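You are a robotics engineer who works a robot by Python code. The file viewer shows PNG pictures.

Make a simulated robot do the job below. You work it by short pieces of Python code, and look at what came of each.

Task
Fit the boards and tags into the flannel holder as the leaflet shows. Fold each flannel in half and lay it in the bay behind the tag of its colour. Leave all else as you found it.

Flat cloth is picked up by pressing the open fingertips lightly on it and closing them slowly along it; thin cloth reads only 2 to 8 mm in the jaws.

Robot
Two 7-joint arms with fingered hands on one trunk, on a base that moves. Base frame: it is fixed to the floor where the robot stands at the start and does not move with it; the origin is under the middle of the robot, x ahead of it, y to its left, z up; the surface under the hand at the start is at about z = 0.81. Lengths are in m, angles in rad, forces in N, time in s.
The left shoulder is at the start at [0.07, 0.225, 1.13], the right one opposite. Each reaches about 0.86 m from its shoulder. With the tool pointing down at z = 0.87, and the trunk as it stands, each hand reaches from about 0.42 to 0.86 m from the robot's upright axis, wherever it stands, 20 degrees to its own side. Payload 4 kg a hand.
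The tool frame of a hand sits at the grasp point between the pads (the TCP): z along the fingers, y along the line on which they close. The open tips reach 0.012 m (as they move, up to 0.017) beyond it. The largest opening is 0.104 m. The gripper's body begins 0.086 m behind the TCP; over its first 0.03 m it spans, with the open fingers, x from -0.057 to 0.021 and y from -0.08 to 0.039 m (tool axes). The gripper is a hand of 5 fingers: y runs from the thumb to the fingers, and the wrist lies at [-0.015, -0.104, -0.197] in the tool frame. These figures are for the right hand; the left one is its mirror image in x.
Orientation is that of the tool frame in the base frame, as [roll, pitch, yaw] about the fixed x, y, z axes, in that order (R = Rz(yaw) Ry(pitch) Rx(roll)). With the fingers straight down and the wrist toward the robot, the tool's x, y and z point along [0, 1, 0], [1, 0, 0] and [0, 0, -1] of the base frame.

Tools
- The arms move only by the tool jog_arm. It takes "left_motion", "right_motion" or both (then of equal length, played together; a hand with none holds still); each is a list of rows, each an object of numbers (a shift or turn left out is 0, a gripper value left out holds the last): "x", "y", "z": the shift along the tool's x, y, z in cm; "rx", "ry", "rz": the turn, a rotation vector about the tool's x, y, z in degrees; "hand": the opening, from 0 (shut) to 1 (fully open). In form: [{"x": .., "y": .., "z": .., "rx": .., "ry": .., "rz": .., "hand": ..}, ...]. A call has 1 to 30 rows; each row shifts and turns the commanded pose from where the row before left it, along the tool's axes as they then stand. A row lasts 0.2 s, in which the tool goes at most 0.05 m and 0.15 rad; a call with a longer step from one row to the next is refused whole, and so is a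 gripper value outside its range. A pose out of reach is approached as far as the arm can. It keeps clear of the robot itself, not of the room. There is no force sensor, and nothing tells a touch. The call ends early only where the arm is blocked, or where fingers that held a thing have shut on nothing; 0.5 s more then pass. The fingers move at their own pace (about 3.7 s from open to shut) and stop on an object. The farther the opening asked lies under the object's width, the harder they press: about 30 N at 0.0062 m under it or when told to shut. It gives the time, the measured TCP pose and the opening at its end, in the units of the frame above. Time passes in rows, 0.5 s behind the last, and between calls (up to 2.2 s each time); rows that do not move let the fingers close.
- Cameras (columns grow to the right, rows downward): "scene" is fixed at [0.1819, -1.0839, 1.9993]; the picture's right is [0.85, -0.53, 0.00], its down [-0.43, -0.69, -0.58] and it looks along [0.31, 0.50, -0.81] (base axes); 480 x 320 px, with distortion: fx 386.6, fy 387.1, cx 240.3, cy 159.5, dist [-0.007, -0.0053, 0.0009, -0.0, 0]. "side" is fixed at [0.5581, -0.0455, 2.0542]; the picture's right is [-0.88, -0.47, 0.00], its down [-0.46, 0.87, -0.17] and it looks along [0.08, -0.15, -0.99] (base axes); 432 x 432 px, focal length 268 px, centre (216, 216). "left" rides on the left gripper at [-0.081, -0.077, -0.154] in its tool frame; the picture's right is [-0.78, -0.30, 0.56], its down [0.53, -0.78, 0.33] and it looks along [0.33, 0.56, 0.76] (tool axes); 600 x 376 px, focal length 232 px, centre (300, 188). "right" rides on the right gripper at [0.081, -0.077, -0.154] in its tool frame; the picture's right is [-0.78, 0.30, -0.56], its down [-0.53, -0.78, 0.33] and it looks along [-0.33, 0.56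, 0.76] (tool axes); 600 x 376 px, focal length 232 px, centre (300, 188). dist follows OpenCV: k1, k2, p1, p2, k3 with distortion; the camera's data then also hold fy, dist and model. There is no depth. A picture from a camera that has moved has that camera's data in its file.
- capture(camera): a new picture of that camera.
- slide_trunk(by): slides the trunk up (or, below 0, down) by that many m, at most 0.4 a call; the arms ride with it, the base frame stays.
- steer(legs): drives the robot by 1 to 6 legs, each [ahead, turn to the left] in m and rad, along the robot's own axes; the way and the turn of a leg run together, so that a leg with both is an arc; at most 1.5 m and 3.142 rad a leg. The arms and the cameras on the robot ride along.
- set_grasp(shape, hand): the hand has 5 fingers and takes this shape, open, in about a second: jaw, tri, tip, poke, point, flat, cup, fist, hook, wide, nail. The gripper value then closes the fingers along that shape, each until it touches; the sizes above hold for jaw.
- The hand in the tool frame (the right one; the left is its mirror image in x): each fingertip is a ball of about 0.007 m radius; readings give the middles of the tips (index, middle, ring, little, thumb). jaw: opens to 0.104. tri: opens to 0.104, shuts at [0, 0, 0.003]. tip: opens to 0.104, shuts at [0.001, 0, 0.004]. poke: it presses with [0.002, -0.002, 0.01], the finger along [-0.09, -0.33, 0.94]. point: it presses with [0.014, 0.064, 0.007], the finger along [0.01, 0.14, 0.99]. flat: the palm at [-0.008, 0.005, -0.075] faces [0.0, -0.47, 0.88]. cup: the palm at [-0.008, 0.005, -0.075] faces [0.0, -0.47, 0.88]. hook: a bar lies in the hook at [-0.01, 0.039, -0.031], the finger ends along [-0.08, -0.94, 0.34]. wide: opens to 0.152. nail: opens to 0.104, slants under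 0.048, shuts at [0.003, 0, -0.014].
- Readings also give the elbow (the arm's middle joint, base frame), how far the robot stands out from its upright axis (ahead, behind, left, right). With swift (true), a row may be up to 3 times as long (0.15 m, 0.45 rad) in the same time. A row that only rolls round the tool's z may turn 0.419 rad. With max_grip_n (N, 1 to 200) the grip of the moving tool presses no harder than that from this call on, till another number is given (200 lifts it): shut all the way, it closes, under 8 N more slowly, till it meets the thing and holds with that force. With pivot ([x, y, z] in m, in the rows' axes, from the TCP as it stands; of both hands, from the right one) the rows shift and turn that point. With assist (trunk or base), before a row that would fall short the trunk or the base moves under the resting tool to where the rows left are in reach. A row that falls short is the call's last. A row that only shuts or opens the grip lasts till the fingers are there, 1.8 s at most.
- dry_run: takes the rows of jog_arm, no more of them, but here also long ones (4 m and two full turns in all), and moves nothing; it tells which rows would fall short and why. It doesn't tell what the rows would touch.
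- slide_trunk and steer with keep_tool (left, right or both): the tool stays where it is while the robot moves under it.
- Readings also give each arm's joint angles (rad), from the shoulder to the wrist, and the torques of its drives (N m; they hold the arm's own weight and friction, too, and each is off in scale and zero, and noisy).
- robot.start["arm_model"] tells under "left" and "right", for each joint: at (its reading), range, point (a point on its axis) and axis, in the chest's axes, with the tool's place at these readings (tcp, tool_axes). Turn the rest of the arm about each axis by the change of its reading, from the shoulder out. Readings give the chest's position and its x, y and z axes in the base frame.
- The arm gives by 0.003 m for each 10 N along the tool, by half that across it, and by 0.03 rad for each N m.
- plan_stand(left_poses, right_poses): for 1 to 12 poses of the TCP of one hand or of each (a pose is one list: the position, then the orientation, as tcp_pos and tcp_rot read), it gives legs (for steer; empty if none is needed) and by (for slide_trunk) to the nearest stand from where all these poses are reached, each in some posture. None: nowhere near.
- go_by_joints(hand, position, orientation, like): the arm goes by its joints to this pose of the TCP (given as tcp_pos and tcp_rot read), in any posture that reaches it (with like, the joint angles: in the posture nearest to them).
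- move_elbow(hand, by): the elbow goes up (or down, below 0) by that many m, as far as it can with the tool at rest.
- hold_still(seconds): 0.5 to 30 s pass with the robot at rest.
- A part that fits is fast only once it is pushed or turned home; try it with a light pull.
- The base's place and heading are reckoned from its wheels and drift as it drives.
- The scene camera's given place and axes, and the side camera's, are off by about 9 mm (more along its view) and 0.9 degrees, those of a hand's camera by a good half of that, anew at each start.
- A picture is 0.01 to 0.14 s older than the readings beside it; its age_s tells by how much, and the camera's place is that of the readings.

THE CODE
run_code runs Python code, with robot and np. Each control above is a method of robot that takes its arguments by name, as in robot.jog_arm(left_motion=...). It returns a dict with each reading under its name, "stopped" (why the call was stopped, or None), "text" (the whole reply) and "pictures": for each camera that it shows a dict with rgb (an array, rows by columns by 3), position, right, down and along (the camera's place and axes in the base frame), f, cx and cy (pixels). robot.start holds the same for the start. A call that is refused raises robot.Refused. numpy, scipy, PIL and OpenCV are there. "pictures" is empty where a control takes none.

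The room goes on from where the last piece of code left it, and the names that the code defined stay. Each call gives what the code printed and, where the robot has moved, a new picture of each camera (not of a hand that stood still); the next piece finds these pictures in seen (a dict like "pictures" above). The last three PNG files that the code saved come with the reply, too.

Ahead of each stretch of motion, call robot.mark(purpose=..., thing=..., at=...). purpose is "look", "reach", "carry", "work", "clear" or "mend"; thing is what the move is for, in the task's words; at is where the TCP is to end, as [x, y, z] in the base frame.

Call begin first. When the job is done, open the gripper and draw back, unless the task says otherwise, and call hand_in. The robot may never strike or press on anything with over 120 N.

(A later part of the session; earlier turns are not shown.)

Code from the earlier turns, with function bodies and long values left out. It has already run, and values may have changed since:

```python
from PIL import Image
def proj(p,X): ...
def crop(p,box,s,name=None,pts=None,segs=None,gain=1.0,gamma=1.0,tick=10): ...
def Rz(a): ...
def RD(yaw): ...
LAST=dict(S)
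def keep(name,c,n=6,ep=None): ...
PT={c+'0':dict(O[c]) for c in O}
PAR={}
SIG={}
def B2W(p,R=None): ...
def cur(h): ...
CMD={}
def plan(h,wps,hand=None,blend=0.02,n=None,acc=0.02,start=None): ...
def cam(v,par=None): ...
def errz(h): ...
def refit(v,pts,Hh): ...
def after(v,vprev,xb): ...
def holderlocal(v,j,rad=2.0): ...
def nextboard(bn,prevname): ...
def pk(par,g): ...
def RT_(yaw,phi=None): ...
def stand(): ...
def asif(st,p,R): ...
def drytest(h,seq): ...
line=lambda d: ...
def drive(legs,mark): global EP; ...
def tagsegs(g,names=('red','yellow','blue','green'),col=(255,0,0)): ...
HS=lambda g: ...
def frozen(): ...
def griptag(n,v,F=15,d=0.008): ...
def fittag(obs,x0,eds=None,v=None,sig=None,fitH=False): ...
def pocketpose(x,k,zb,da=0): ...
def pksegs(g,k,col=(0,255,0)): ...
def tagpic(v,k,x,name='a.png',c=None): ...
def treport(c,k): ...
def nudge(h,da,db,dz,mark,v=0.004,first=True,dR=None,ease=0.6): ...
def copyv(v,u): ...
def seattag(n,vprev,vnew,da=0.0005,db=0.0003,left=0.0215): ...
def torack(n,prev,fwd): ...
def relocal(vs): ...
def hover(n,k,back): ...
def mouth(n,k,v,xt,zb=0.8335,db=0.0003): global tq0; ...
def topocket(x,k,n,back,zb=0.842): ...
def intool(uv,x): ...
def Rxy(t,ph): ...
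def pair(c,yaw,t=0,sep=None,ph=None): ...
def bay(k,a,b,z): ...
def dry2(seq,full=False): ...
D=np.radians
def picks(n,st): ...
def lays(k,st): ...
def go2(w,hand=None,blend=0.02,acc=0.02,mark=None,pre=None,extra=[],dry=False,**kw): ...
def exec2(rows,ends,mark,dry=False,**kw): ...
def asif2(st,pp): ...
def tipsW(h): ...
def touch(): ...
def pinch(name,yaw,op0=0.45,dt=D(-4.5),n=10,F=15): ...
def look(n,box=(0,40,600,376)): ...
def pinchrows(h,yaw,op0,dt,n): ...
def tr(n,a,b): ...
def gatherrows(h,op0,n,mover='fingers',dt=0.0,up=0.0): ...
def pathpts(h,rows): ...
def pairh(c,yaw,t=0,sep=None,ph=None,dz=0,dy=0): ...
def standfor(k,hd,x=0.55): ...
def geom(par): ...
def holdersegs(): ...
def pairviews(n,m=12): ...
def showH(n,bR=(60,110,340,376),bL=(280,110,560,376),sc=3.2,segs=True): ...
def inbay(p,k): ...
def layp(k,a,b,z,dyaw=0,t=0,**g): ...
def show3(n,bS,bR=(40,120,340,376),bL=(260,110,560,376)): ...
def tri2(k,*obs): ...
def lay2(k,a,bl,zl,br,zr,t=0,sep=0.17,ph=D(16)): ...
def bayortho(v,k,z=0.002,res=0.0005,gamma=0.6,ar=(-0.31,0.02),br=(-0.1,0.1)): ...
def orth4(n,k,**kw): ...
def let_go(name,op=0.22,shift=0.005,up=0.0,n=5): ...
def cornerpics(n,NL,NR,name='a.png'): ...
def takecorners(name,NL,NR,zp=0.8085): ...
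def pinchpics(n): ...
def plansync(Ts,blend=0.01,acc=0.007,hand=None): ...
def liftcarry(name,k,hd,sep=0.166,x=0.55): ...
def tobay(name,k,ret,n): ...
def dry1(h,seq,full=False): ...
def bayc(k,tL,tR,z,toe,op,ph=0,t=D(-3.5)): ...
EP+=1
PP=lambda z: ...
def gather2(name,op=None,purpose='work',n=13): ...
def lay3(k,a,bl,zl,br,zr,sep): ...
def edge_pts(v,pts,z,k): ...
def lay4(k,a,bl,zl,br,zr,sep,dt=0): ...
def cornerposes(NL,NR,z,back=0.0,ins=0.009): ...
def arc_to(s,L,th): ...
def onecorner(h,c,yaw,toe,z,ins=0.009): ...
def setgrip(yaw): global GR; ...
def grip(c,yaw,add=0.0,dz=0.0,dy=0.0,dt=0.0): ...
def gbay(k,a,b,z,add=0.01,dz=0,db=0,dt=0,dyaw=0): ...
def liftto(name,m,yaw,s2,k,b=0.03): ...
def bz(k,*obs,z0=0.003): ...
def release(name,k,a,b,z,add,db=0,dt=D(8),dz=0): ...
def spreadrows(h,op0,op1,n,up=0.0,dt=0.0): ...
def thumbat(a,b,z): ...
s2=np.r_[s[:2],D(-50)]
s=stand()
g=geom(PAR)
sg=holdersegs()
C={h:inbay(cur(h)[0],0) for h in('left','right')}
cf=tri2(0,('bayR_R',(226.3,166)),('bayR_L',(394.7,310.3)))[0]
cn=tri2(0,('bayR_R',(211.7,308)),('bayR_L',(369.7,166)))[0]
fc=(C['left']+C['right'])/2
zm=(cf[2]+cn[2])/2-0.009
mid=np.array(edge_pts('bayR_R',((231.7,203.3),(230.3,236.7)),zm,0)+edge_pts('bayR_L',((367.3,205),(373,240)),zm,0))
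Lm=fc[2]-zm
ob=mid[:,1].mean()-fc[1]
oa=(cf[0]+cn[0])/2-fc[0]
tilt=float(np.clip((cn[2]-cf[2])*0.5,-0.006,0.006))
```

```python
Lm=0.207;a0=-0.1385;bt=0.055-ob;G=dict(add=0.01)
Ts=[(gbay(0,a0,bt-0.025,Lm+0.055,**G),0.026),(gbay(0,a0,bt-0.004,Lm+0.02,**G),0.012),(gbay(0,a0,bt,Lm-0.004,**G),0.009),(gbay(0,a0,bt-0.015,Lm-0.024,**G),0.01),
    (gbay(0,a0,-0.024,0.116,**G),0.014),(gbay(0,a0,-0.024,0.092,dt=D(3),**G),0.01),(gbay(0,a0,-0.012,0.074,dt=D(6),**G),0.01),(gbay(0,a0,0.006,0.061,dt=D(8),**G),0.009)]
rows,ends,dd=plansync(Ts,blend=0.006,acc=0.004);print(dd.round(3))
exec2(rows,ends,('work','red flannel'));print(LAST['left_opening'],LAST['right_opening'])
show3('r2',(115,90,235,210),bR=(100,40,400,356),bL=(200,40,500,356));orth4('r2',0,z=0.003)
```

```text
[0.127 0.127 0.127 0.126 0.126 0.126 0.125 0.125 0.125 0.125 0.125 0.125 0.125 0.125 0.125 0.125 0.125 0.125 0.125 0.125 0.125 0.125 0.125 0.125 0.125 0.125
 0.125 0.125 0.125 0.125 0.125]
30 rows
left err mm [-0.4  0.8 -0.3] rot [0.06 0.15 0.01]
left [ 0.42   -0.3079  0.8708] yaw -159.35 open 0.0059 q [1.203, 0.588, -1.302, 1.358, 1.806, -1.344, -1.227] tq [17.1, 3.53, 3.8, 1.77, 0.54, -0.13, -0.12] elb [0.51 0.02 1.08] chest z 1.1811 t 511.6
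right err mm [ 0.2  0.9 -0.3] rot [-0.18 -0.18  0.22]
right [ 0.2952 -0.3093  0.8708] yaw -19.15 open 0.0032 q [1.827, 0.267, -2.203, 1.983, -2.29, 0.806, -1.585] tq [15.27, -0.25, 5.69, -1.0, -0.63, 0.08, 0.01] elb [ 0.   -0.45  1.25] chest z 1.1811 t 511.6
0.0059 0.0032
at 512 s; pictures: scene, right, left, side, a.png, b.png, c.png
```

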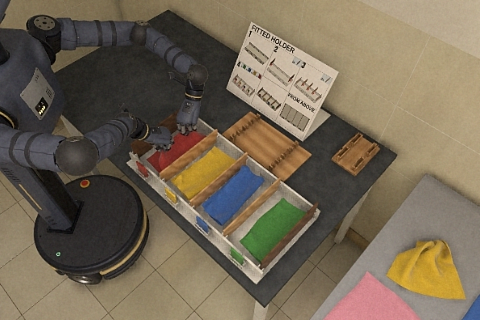

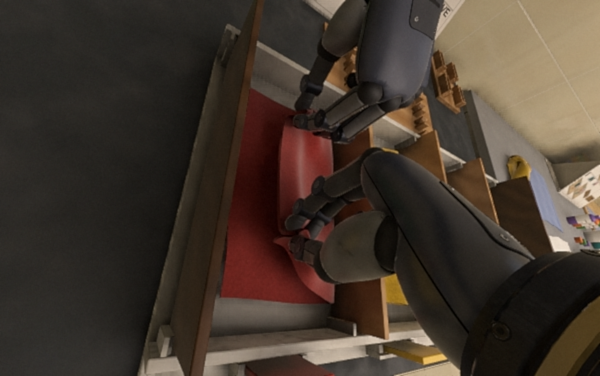

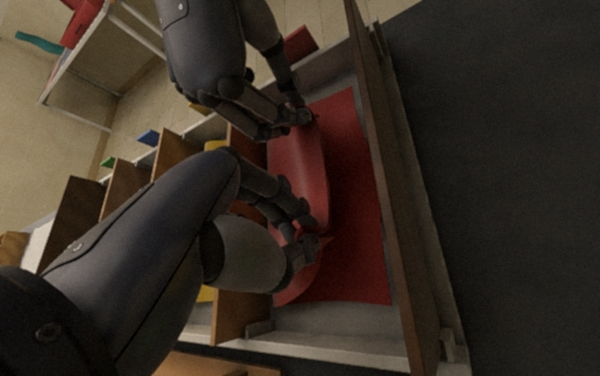

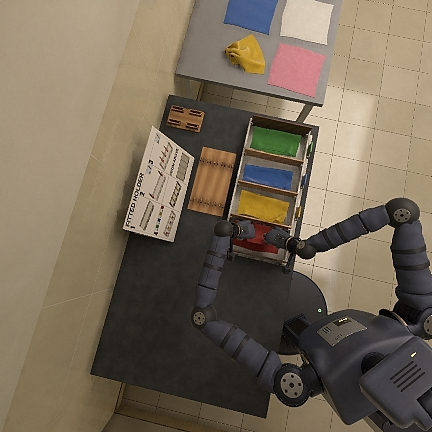

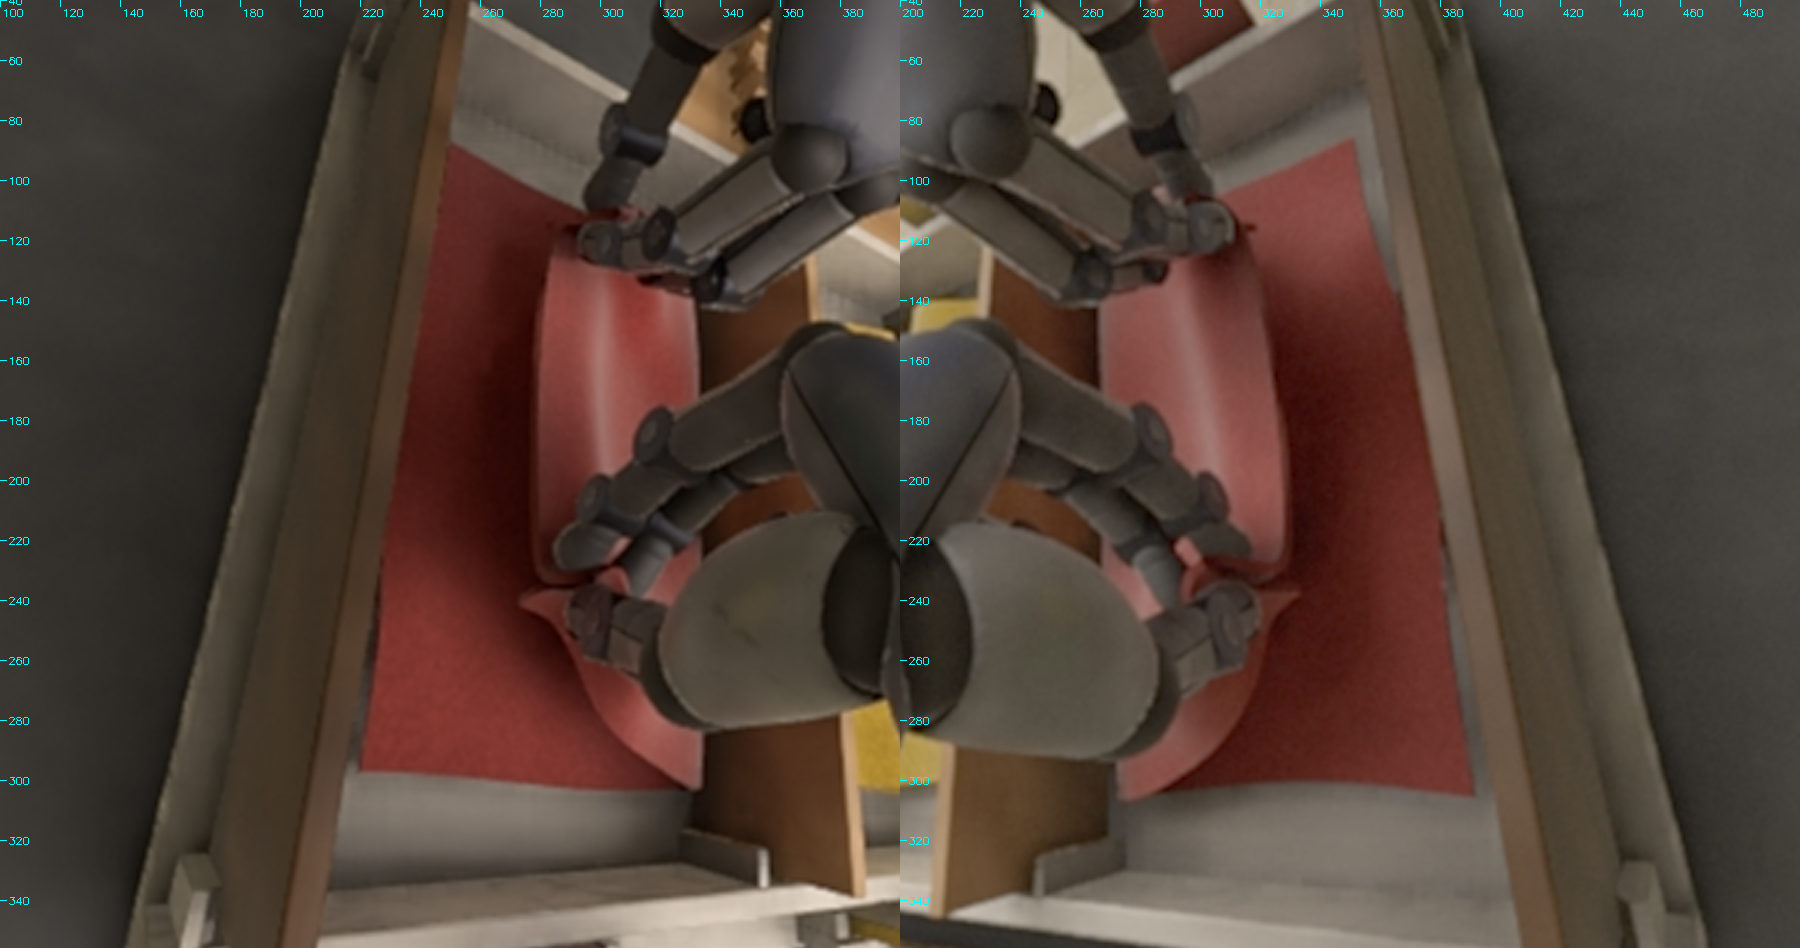

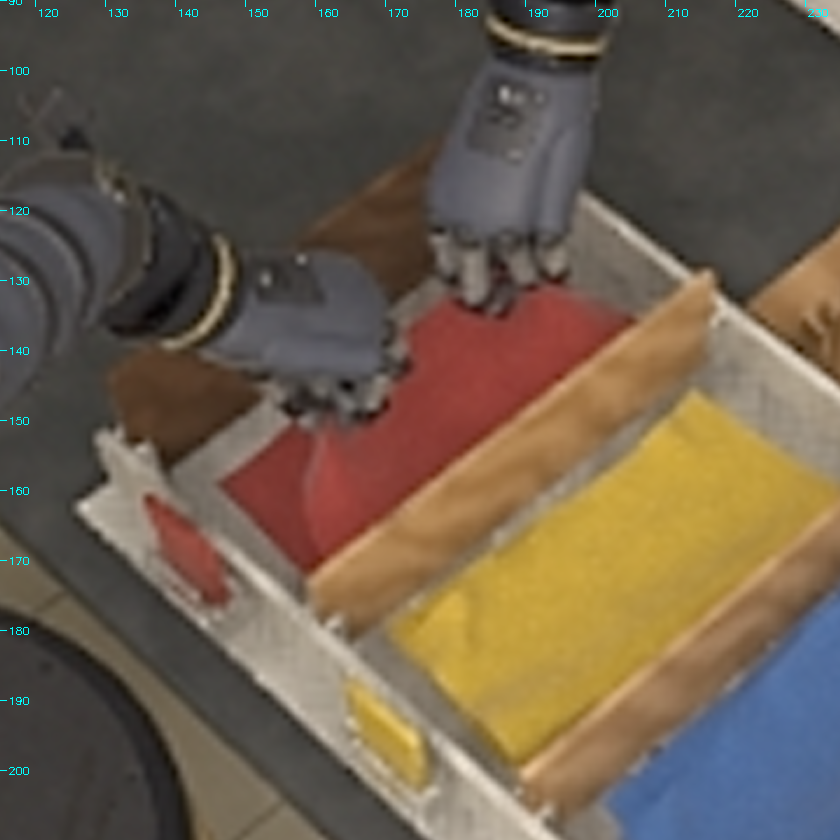

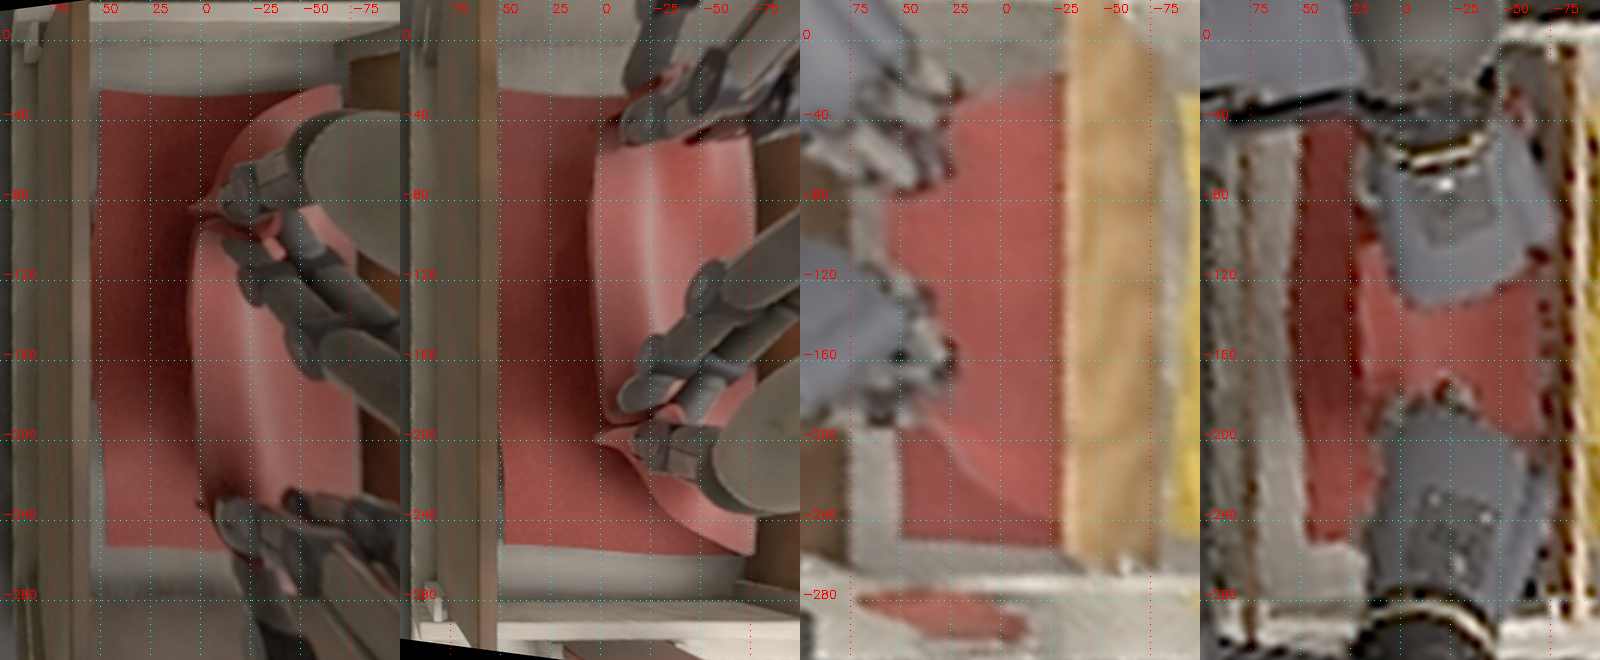

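```python
rows,ends,dd=plansync([(gbay(0,a0,0.011,0.06,add=0.009,db=-0.004,dt=D(8)),0.004),(gbay(0,a0,0.0115,0.06,add=0.008,db=-0.004,dt=D(8)),0.001),(gbay(0,a0,0.013,0.068,add=0.024,db=-0.004,dt=D(6)),0.004)],blend=0.001,acc=0.004)
print(dd.round(4))
for h in rows:
    for i,row in enumerate(rows[h]):
        if i>=2: row['hand']=float(min(0.3,0.12+0.05*(i-2)))
exec2(rows,ends,('clear','red flannel'));print(LAST['left_opening'],LAST['right_opening'])
show3('r3',(115,90,235,210),bR=(100,40,400,356),bL=(200,40,500,356));orth4('r3',0,z=0.005)
```

```text
[0.1255 0.125  0.1244 0.1251 0.1297 0.1347 0.1395]
6 rows
left err mm [-1.   0.5  0.4] rot [-0.23 -0.21  0.01]
left [ 0.4264 -0.3032  0.8785] yaw -159.33 open 0.0279 q [1.197, 0.613, -1.276, 1.36, 1.836, -1.356, -1.257] tq [16.86, 3.79, 3.84, 1.9, 0.61, 0.0, -0.11] elb [0.51 0.03 1.08] chest z 1.181 t 513.3
right err mm [ 0.1  0.5 -0.1] rot [-0.2  -0.06  0.1 ]
right [ 0.288  -0.3008  0.878 ] yaw -19.26 open 0.0253 q [1.826, 0.288, -2.187, 2.047, -2.358, 0.857, -1.525] tq [15.45, 0.26, 5.99, -1.12, -0.64, 0.08, -0.05] elb [-0.   -0.45  1.25] chest z 1.181 t 513.3
0.0279 0.0253
at 513 s; pictures: scene, right, left, side, a.png, b.png, c.png
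```

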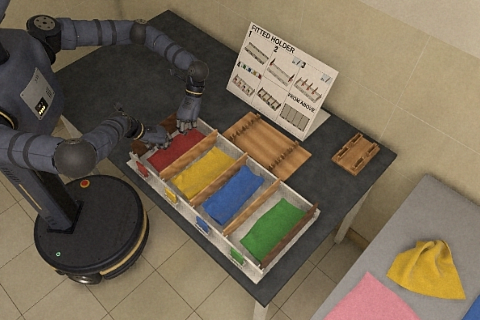

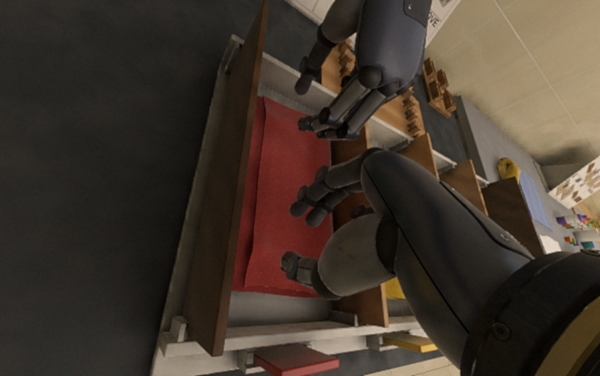

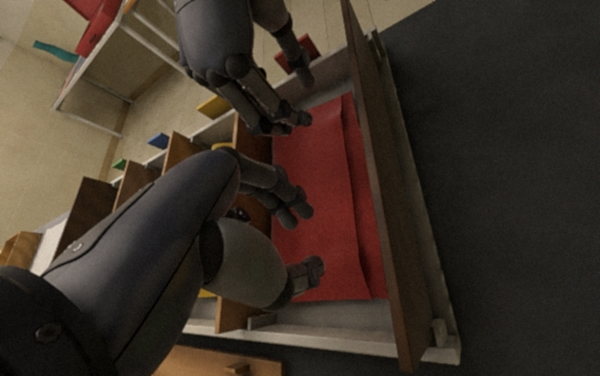

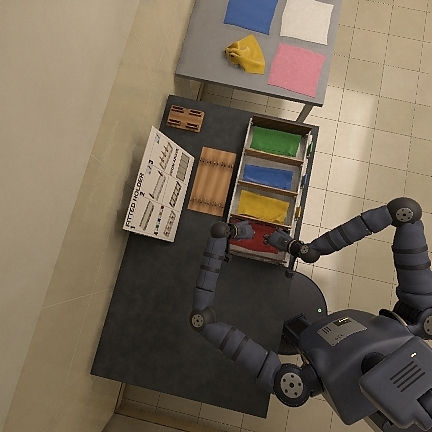

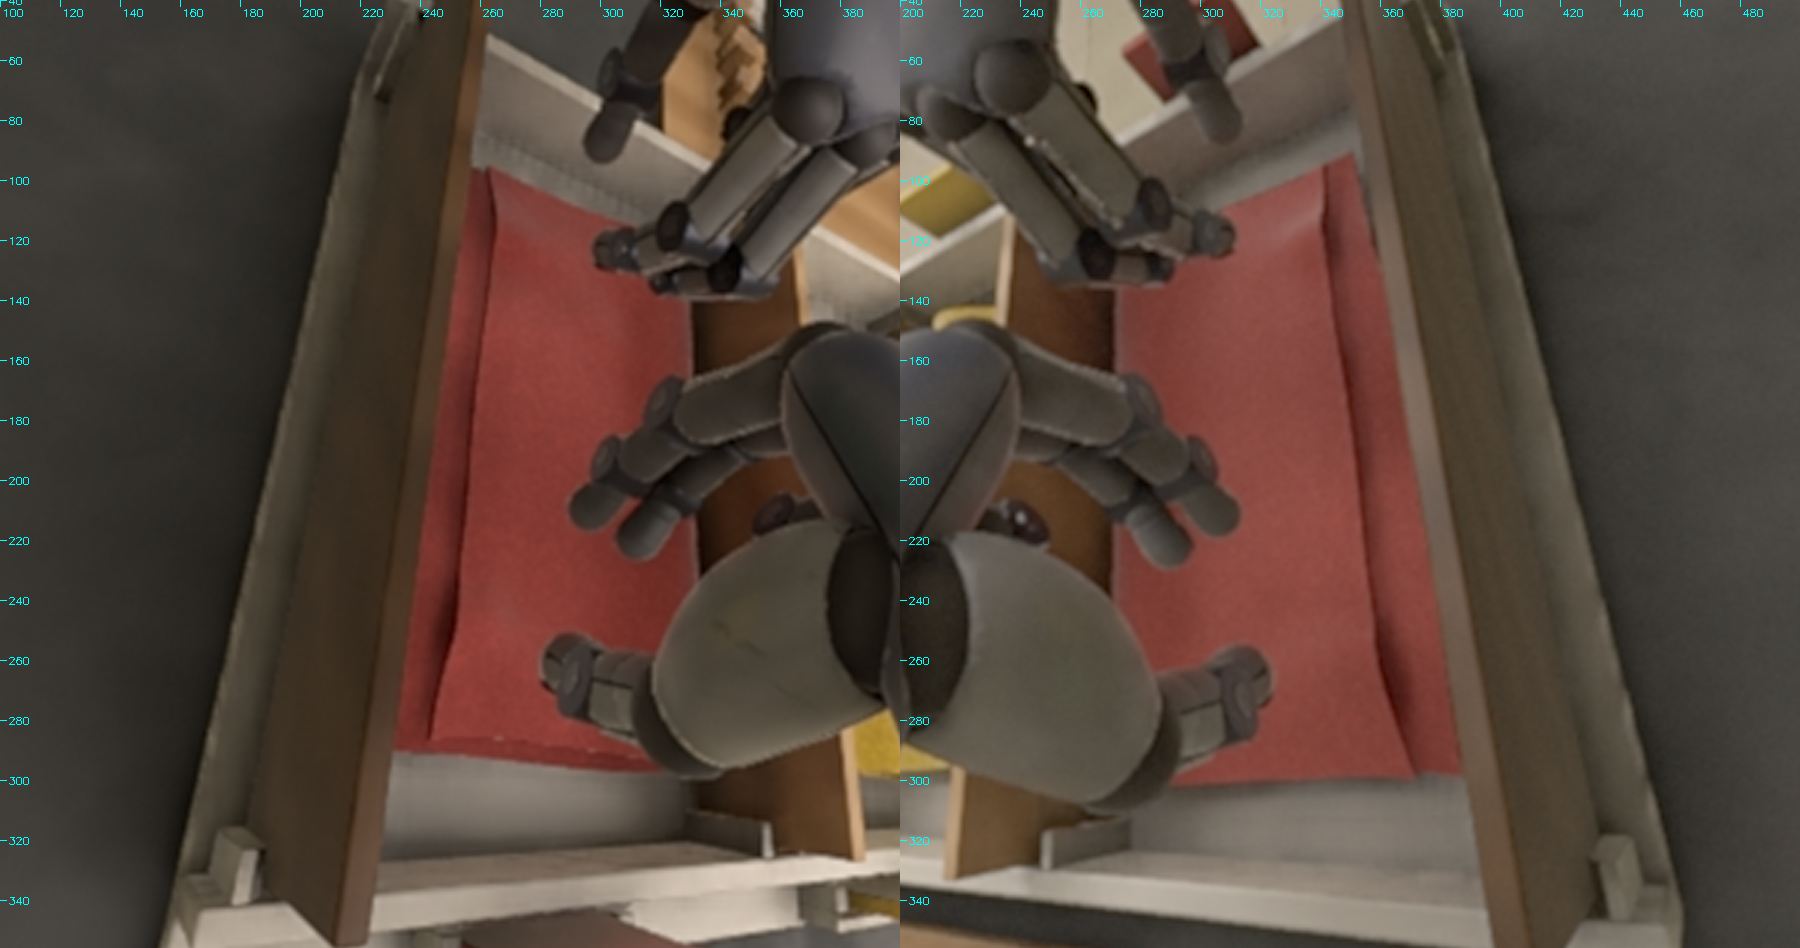

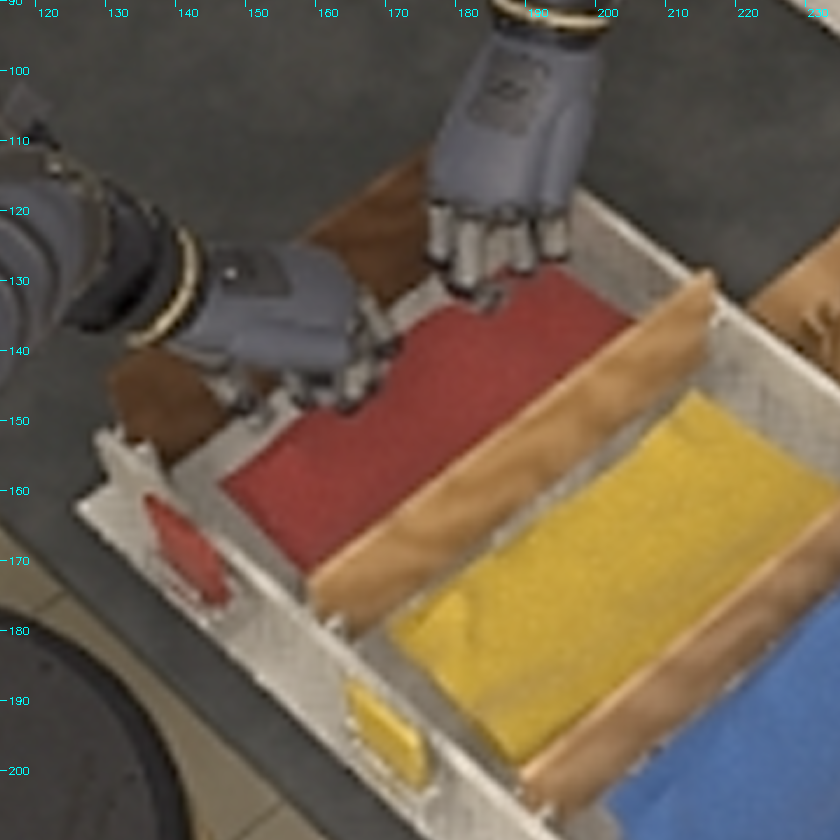

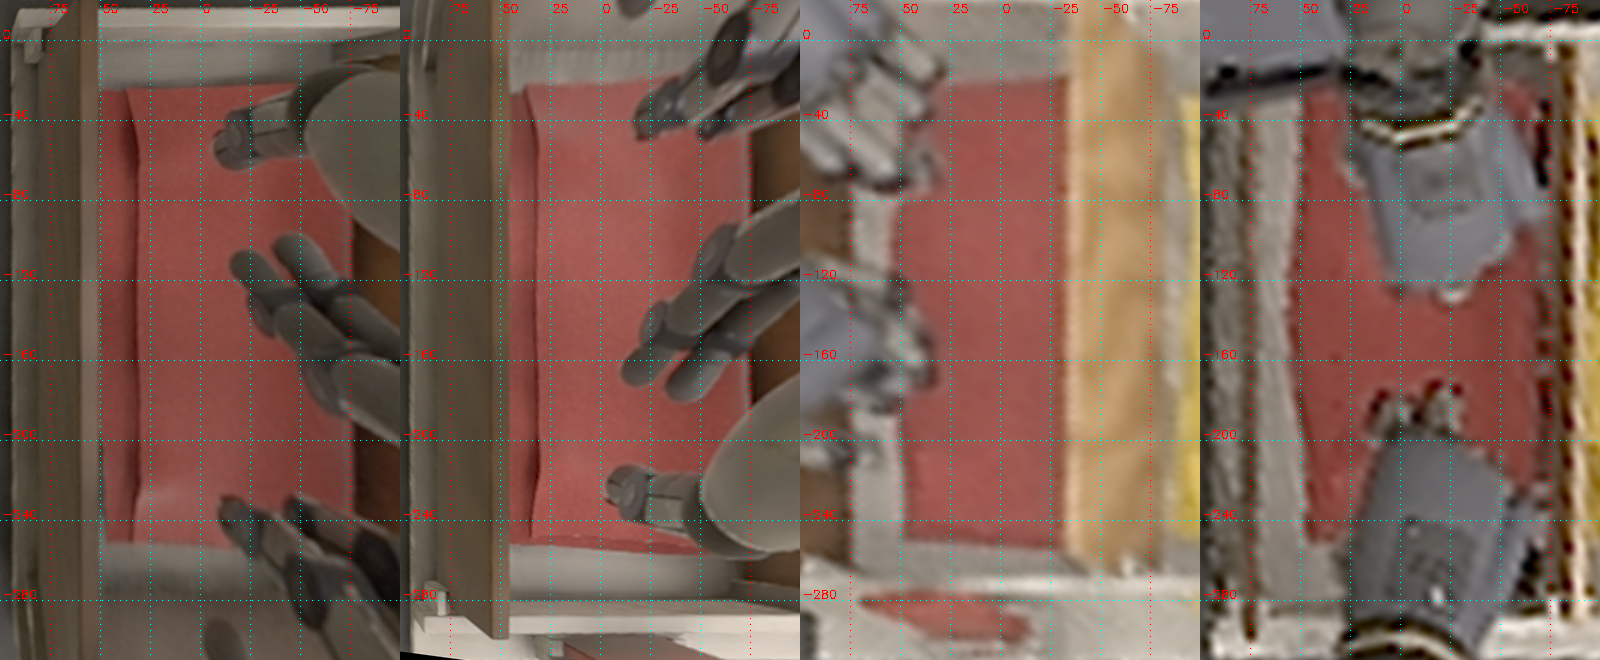

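```python
Image.fromarray(np.hstack([bayortho(v,2,z=0.005,res=0.0004) for v in('gm6_L','gm6_R','gm2_R','gm9_L')])).save('a.png')
Image.fromarray(np.hstack([crop(cam('gm2_R'),(130,85,250,185),7,gamma=0.8,tick=10),crop(cam('gm9_L'),(500,250,600,350),7,gamma=0.6,tick=10)])).save('b.png')
Image.fromarray(np.hstack([crop(cam('gm9_R'),(30,130,210,330),4.5,gamma=0.8,tick=20),crop(cam('gm9_L'),(400,140,600,340),4.5,gamma=0.6,tick=20)])).save('c.png')
```

```text
at 513 s; pictures: a.png, b.png, c.png
```

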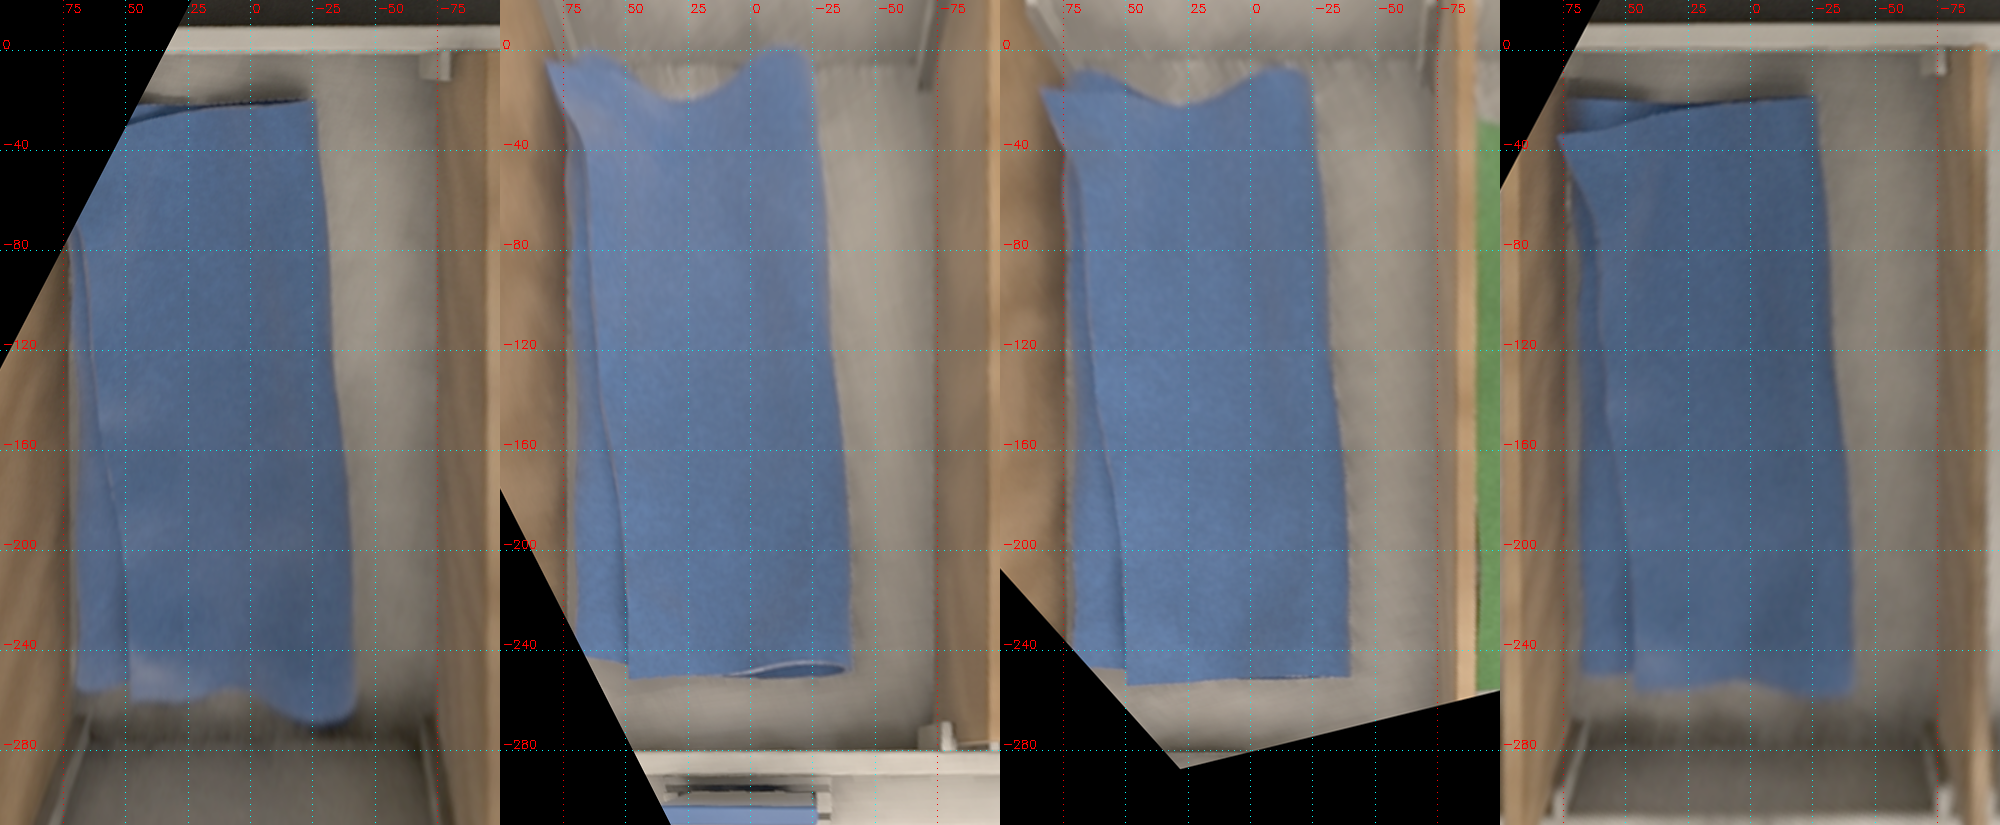

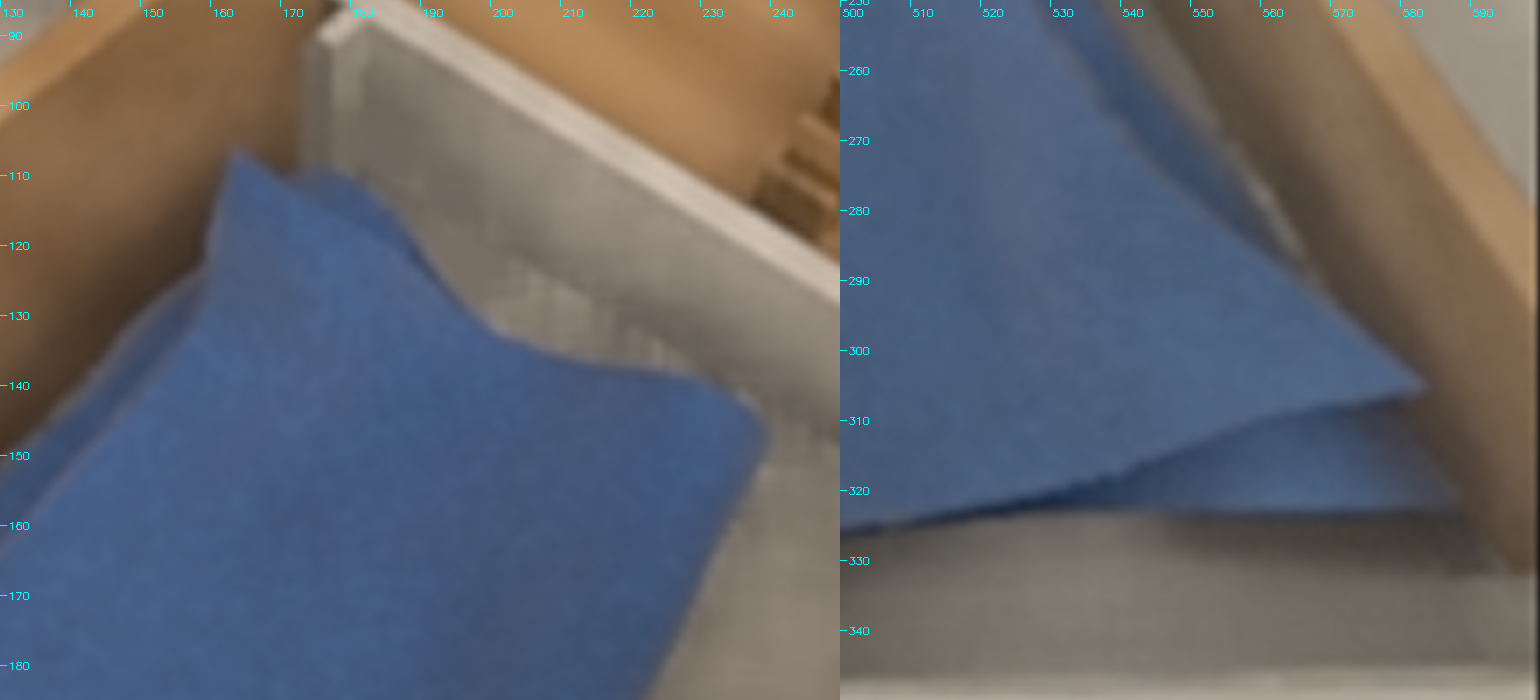

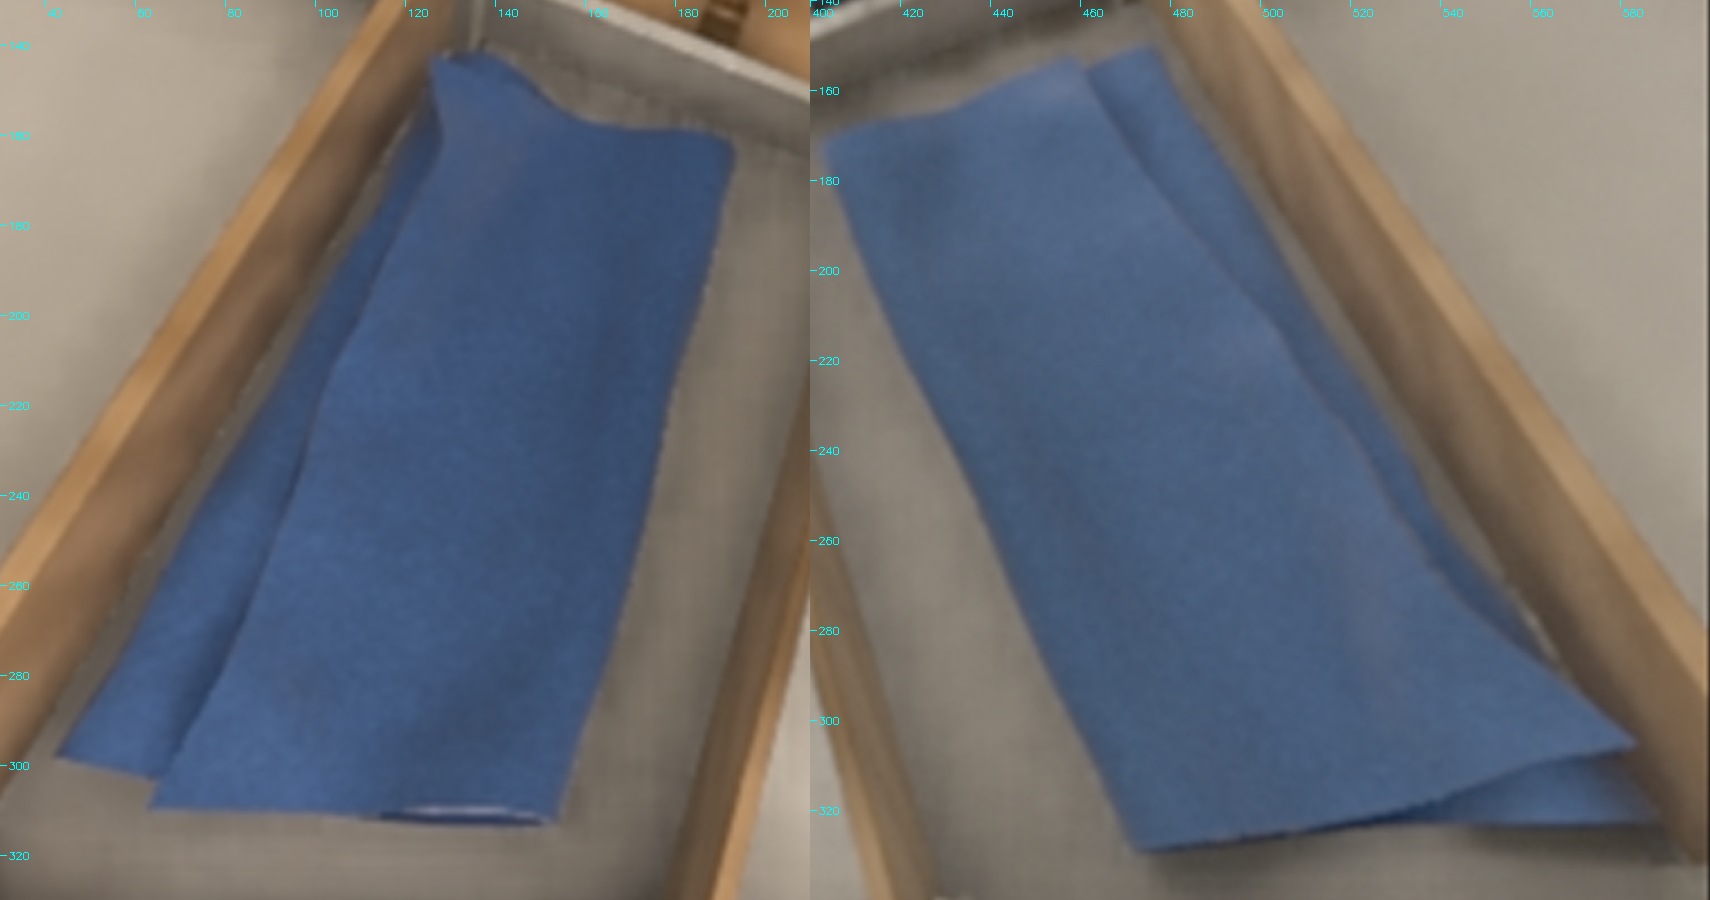

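```python
s=stand();Rb=Rz(s[2]);o=np.r_[s[:2],0]
w={h:[(B2W(*CMD[h])[0]+[0,0,0.05],B2W(*CMD[h])[1],0.025),(o+Rb@np.array([0.46,sg*0.19,1.04]),RD(s[2]-sg*D(35)+(D(-15) if h=='left' else 0)),0.035)] for h,sg in(('left',1),('right',-1))}
n=max(len(plan(h,w[h],None,0.015,acc=0.012)[0]) for h in w);rows={};ends={}
for h in w:
    rows[h],ends[h]=plan(h,w[h],None,0.015,n=n,acc=0.012)
    for i,row in enumerate(rows[h]): row['hand']=float(min(1,0.3+0.7*max(0,i-1)/(n-3)))
r=exec2(rows,ends,('clear','flannel holder'));print(LAST['left_opening'],LAST['right_opening'])
keep('end_S','scene',20);keep('end_D','side',20);keep('end_R','right',12);keep('end_L','left',16)
crop(cam('end_S'),(110,10,400,300),4.2,'a.png',gamma=0.8,segs=holdersegs());crop(cam('end_D'),(110,85,330,280),5.5,'b.png',gamma=0.8)
Image.fromarray(np.hstack([(255*(cam(v)['rgb']/255.)**0.7).astype(np.uint8) for v in('end_R','end_L')])).resize((1920,602),Image.LANCZOS).save('c.png')
```

```text
14 rows
left err mm [-0.9 -0.   1. ] rot [-0.11 -0.1  -0.13]
left [ 0.4262 -0.2014  1.041 ] yaw -101.07 open 0.098 q [1.389, 1.15, -1.159, 2.142, 1.569, -1.175, 0.115] tq [11.2, 3.79, 3.55, -0.6, 0.02, 0.48, -0.16] elb [0.53 0.19 1.16] chest z 1.1804 t 516.5
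right err mm [ 0.  -0.6  0. ] rot [-0.09  0.12  0.3 ]
right [ 0.1319 -0.4414  1.04  ] yaw -15.64 open 0.098 q [2.232, 1.112, -2.129, 2.22, -1.63, 0.864, -2.615] tq [10.94, -6.53, 6.16, -2.23, -0.48, -0.61, 0.01] elb [-0.28 -0.45  1.27] chest z 1.1804 t 516.5
0.098 0.098
at 523 s; pictures: scene, right, left, side, a.png, b.png, c.png
```

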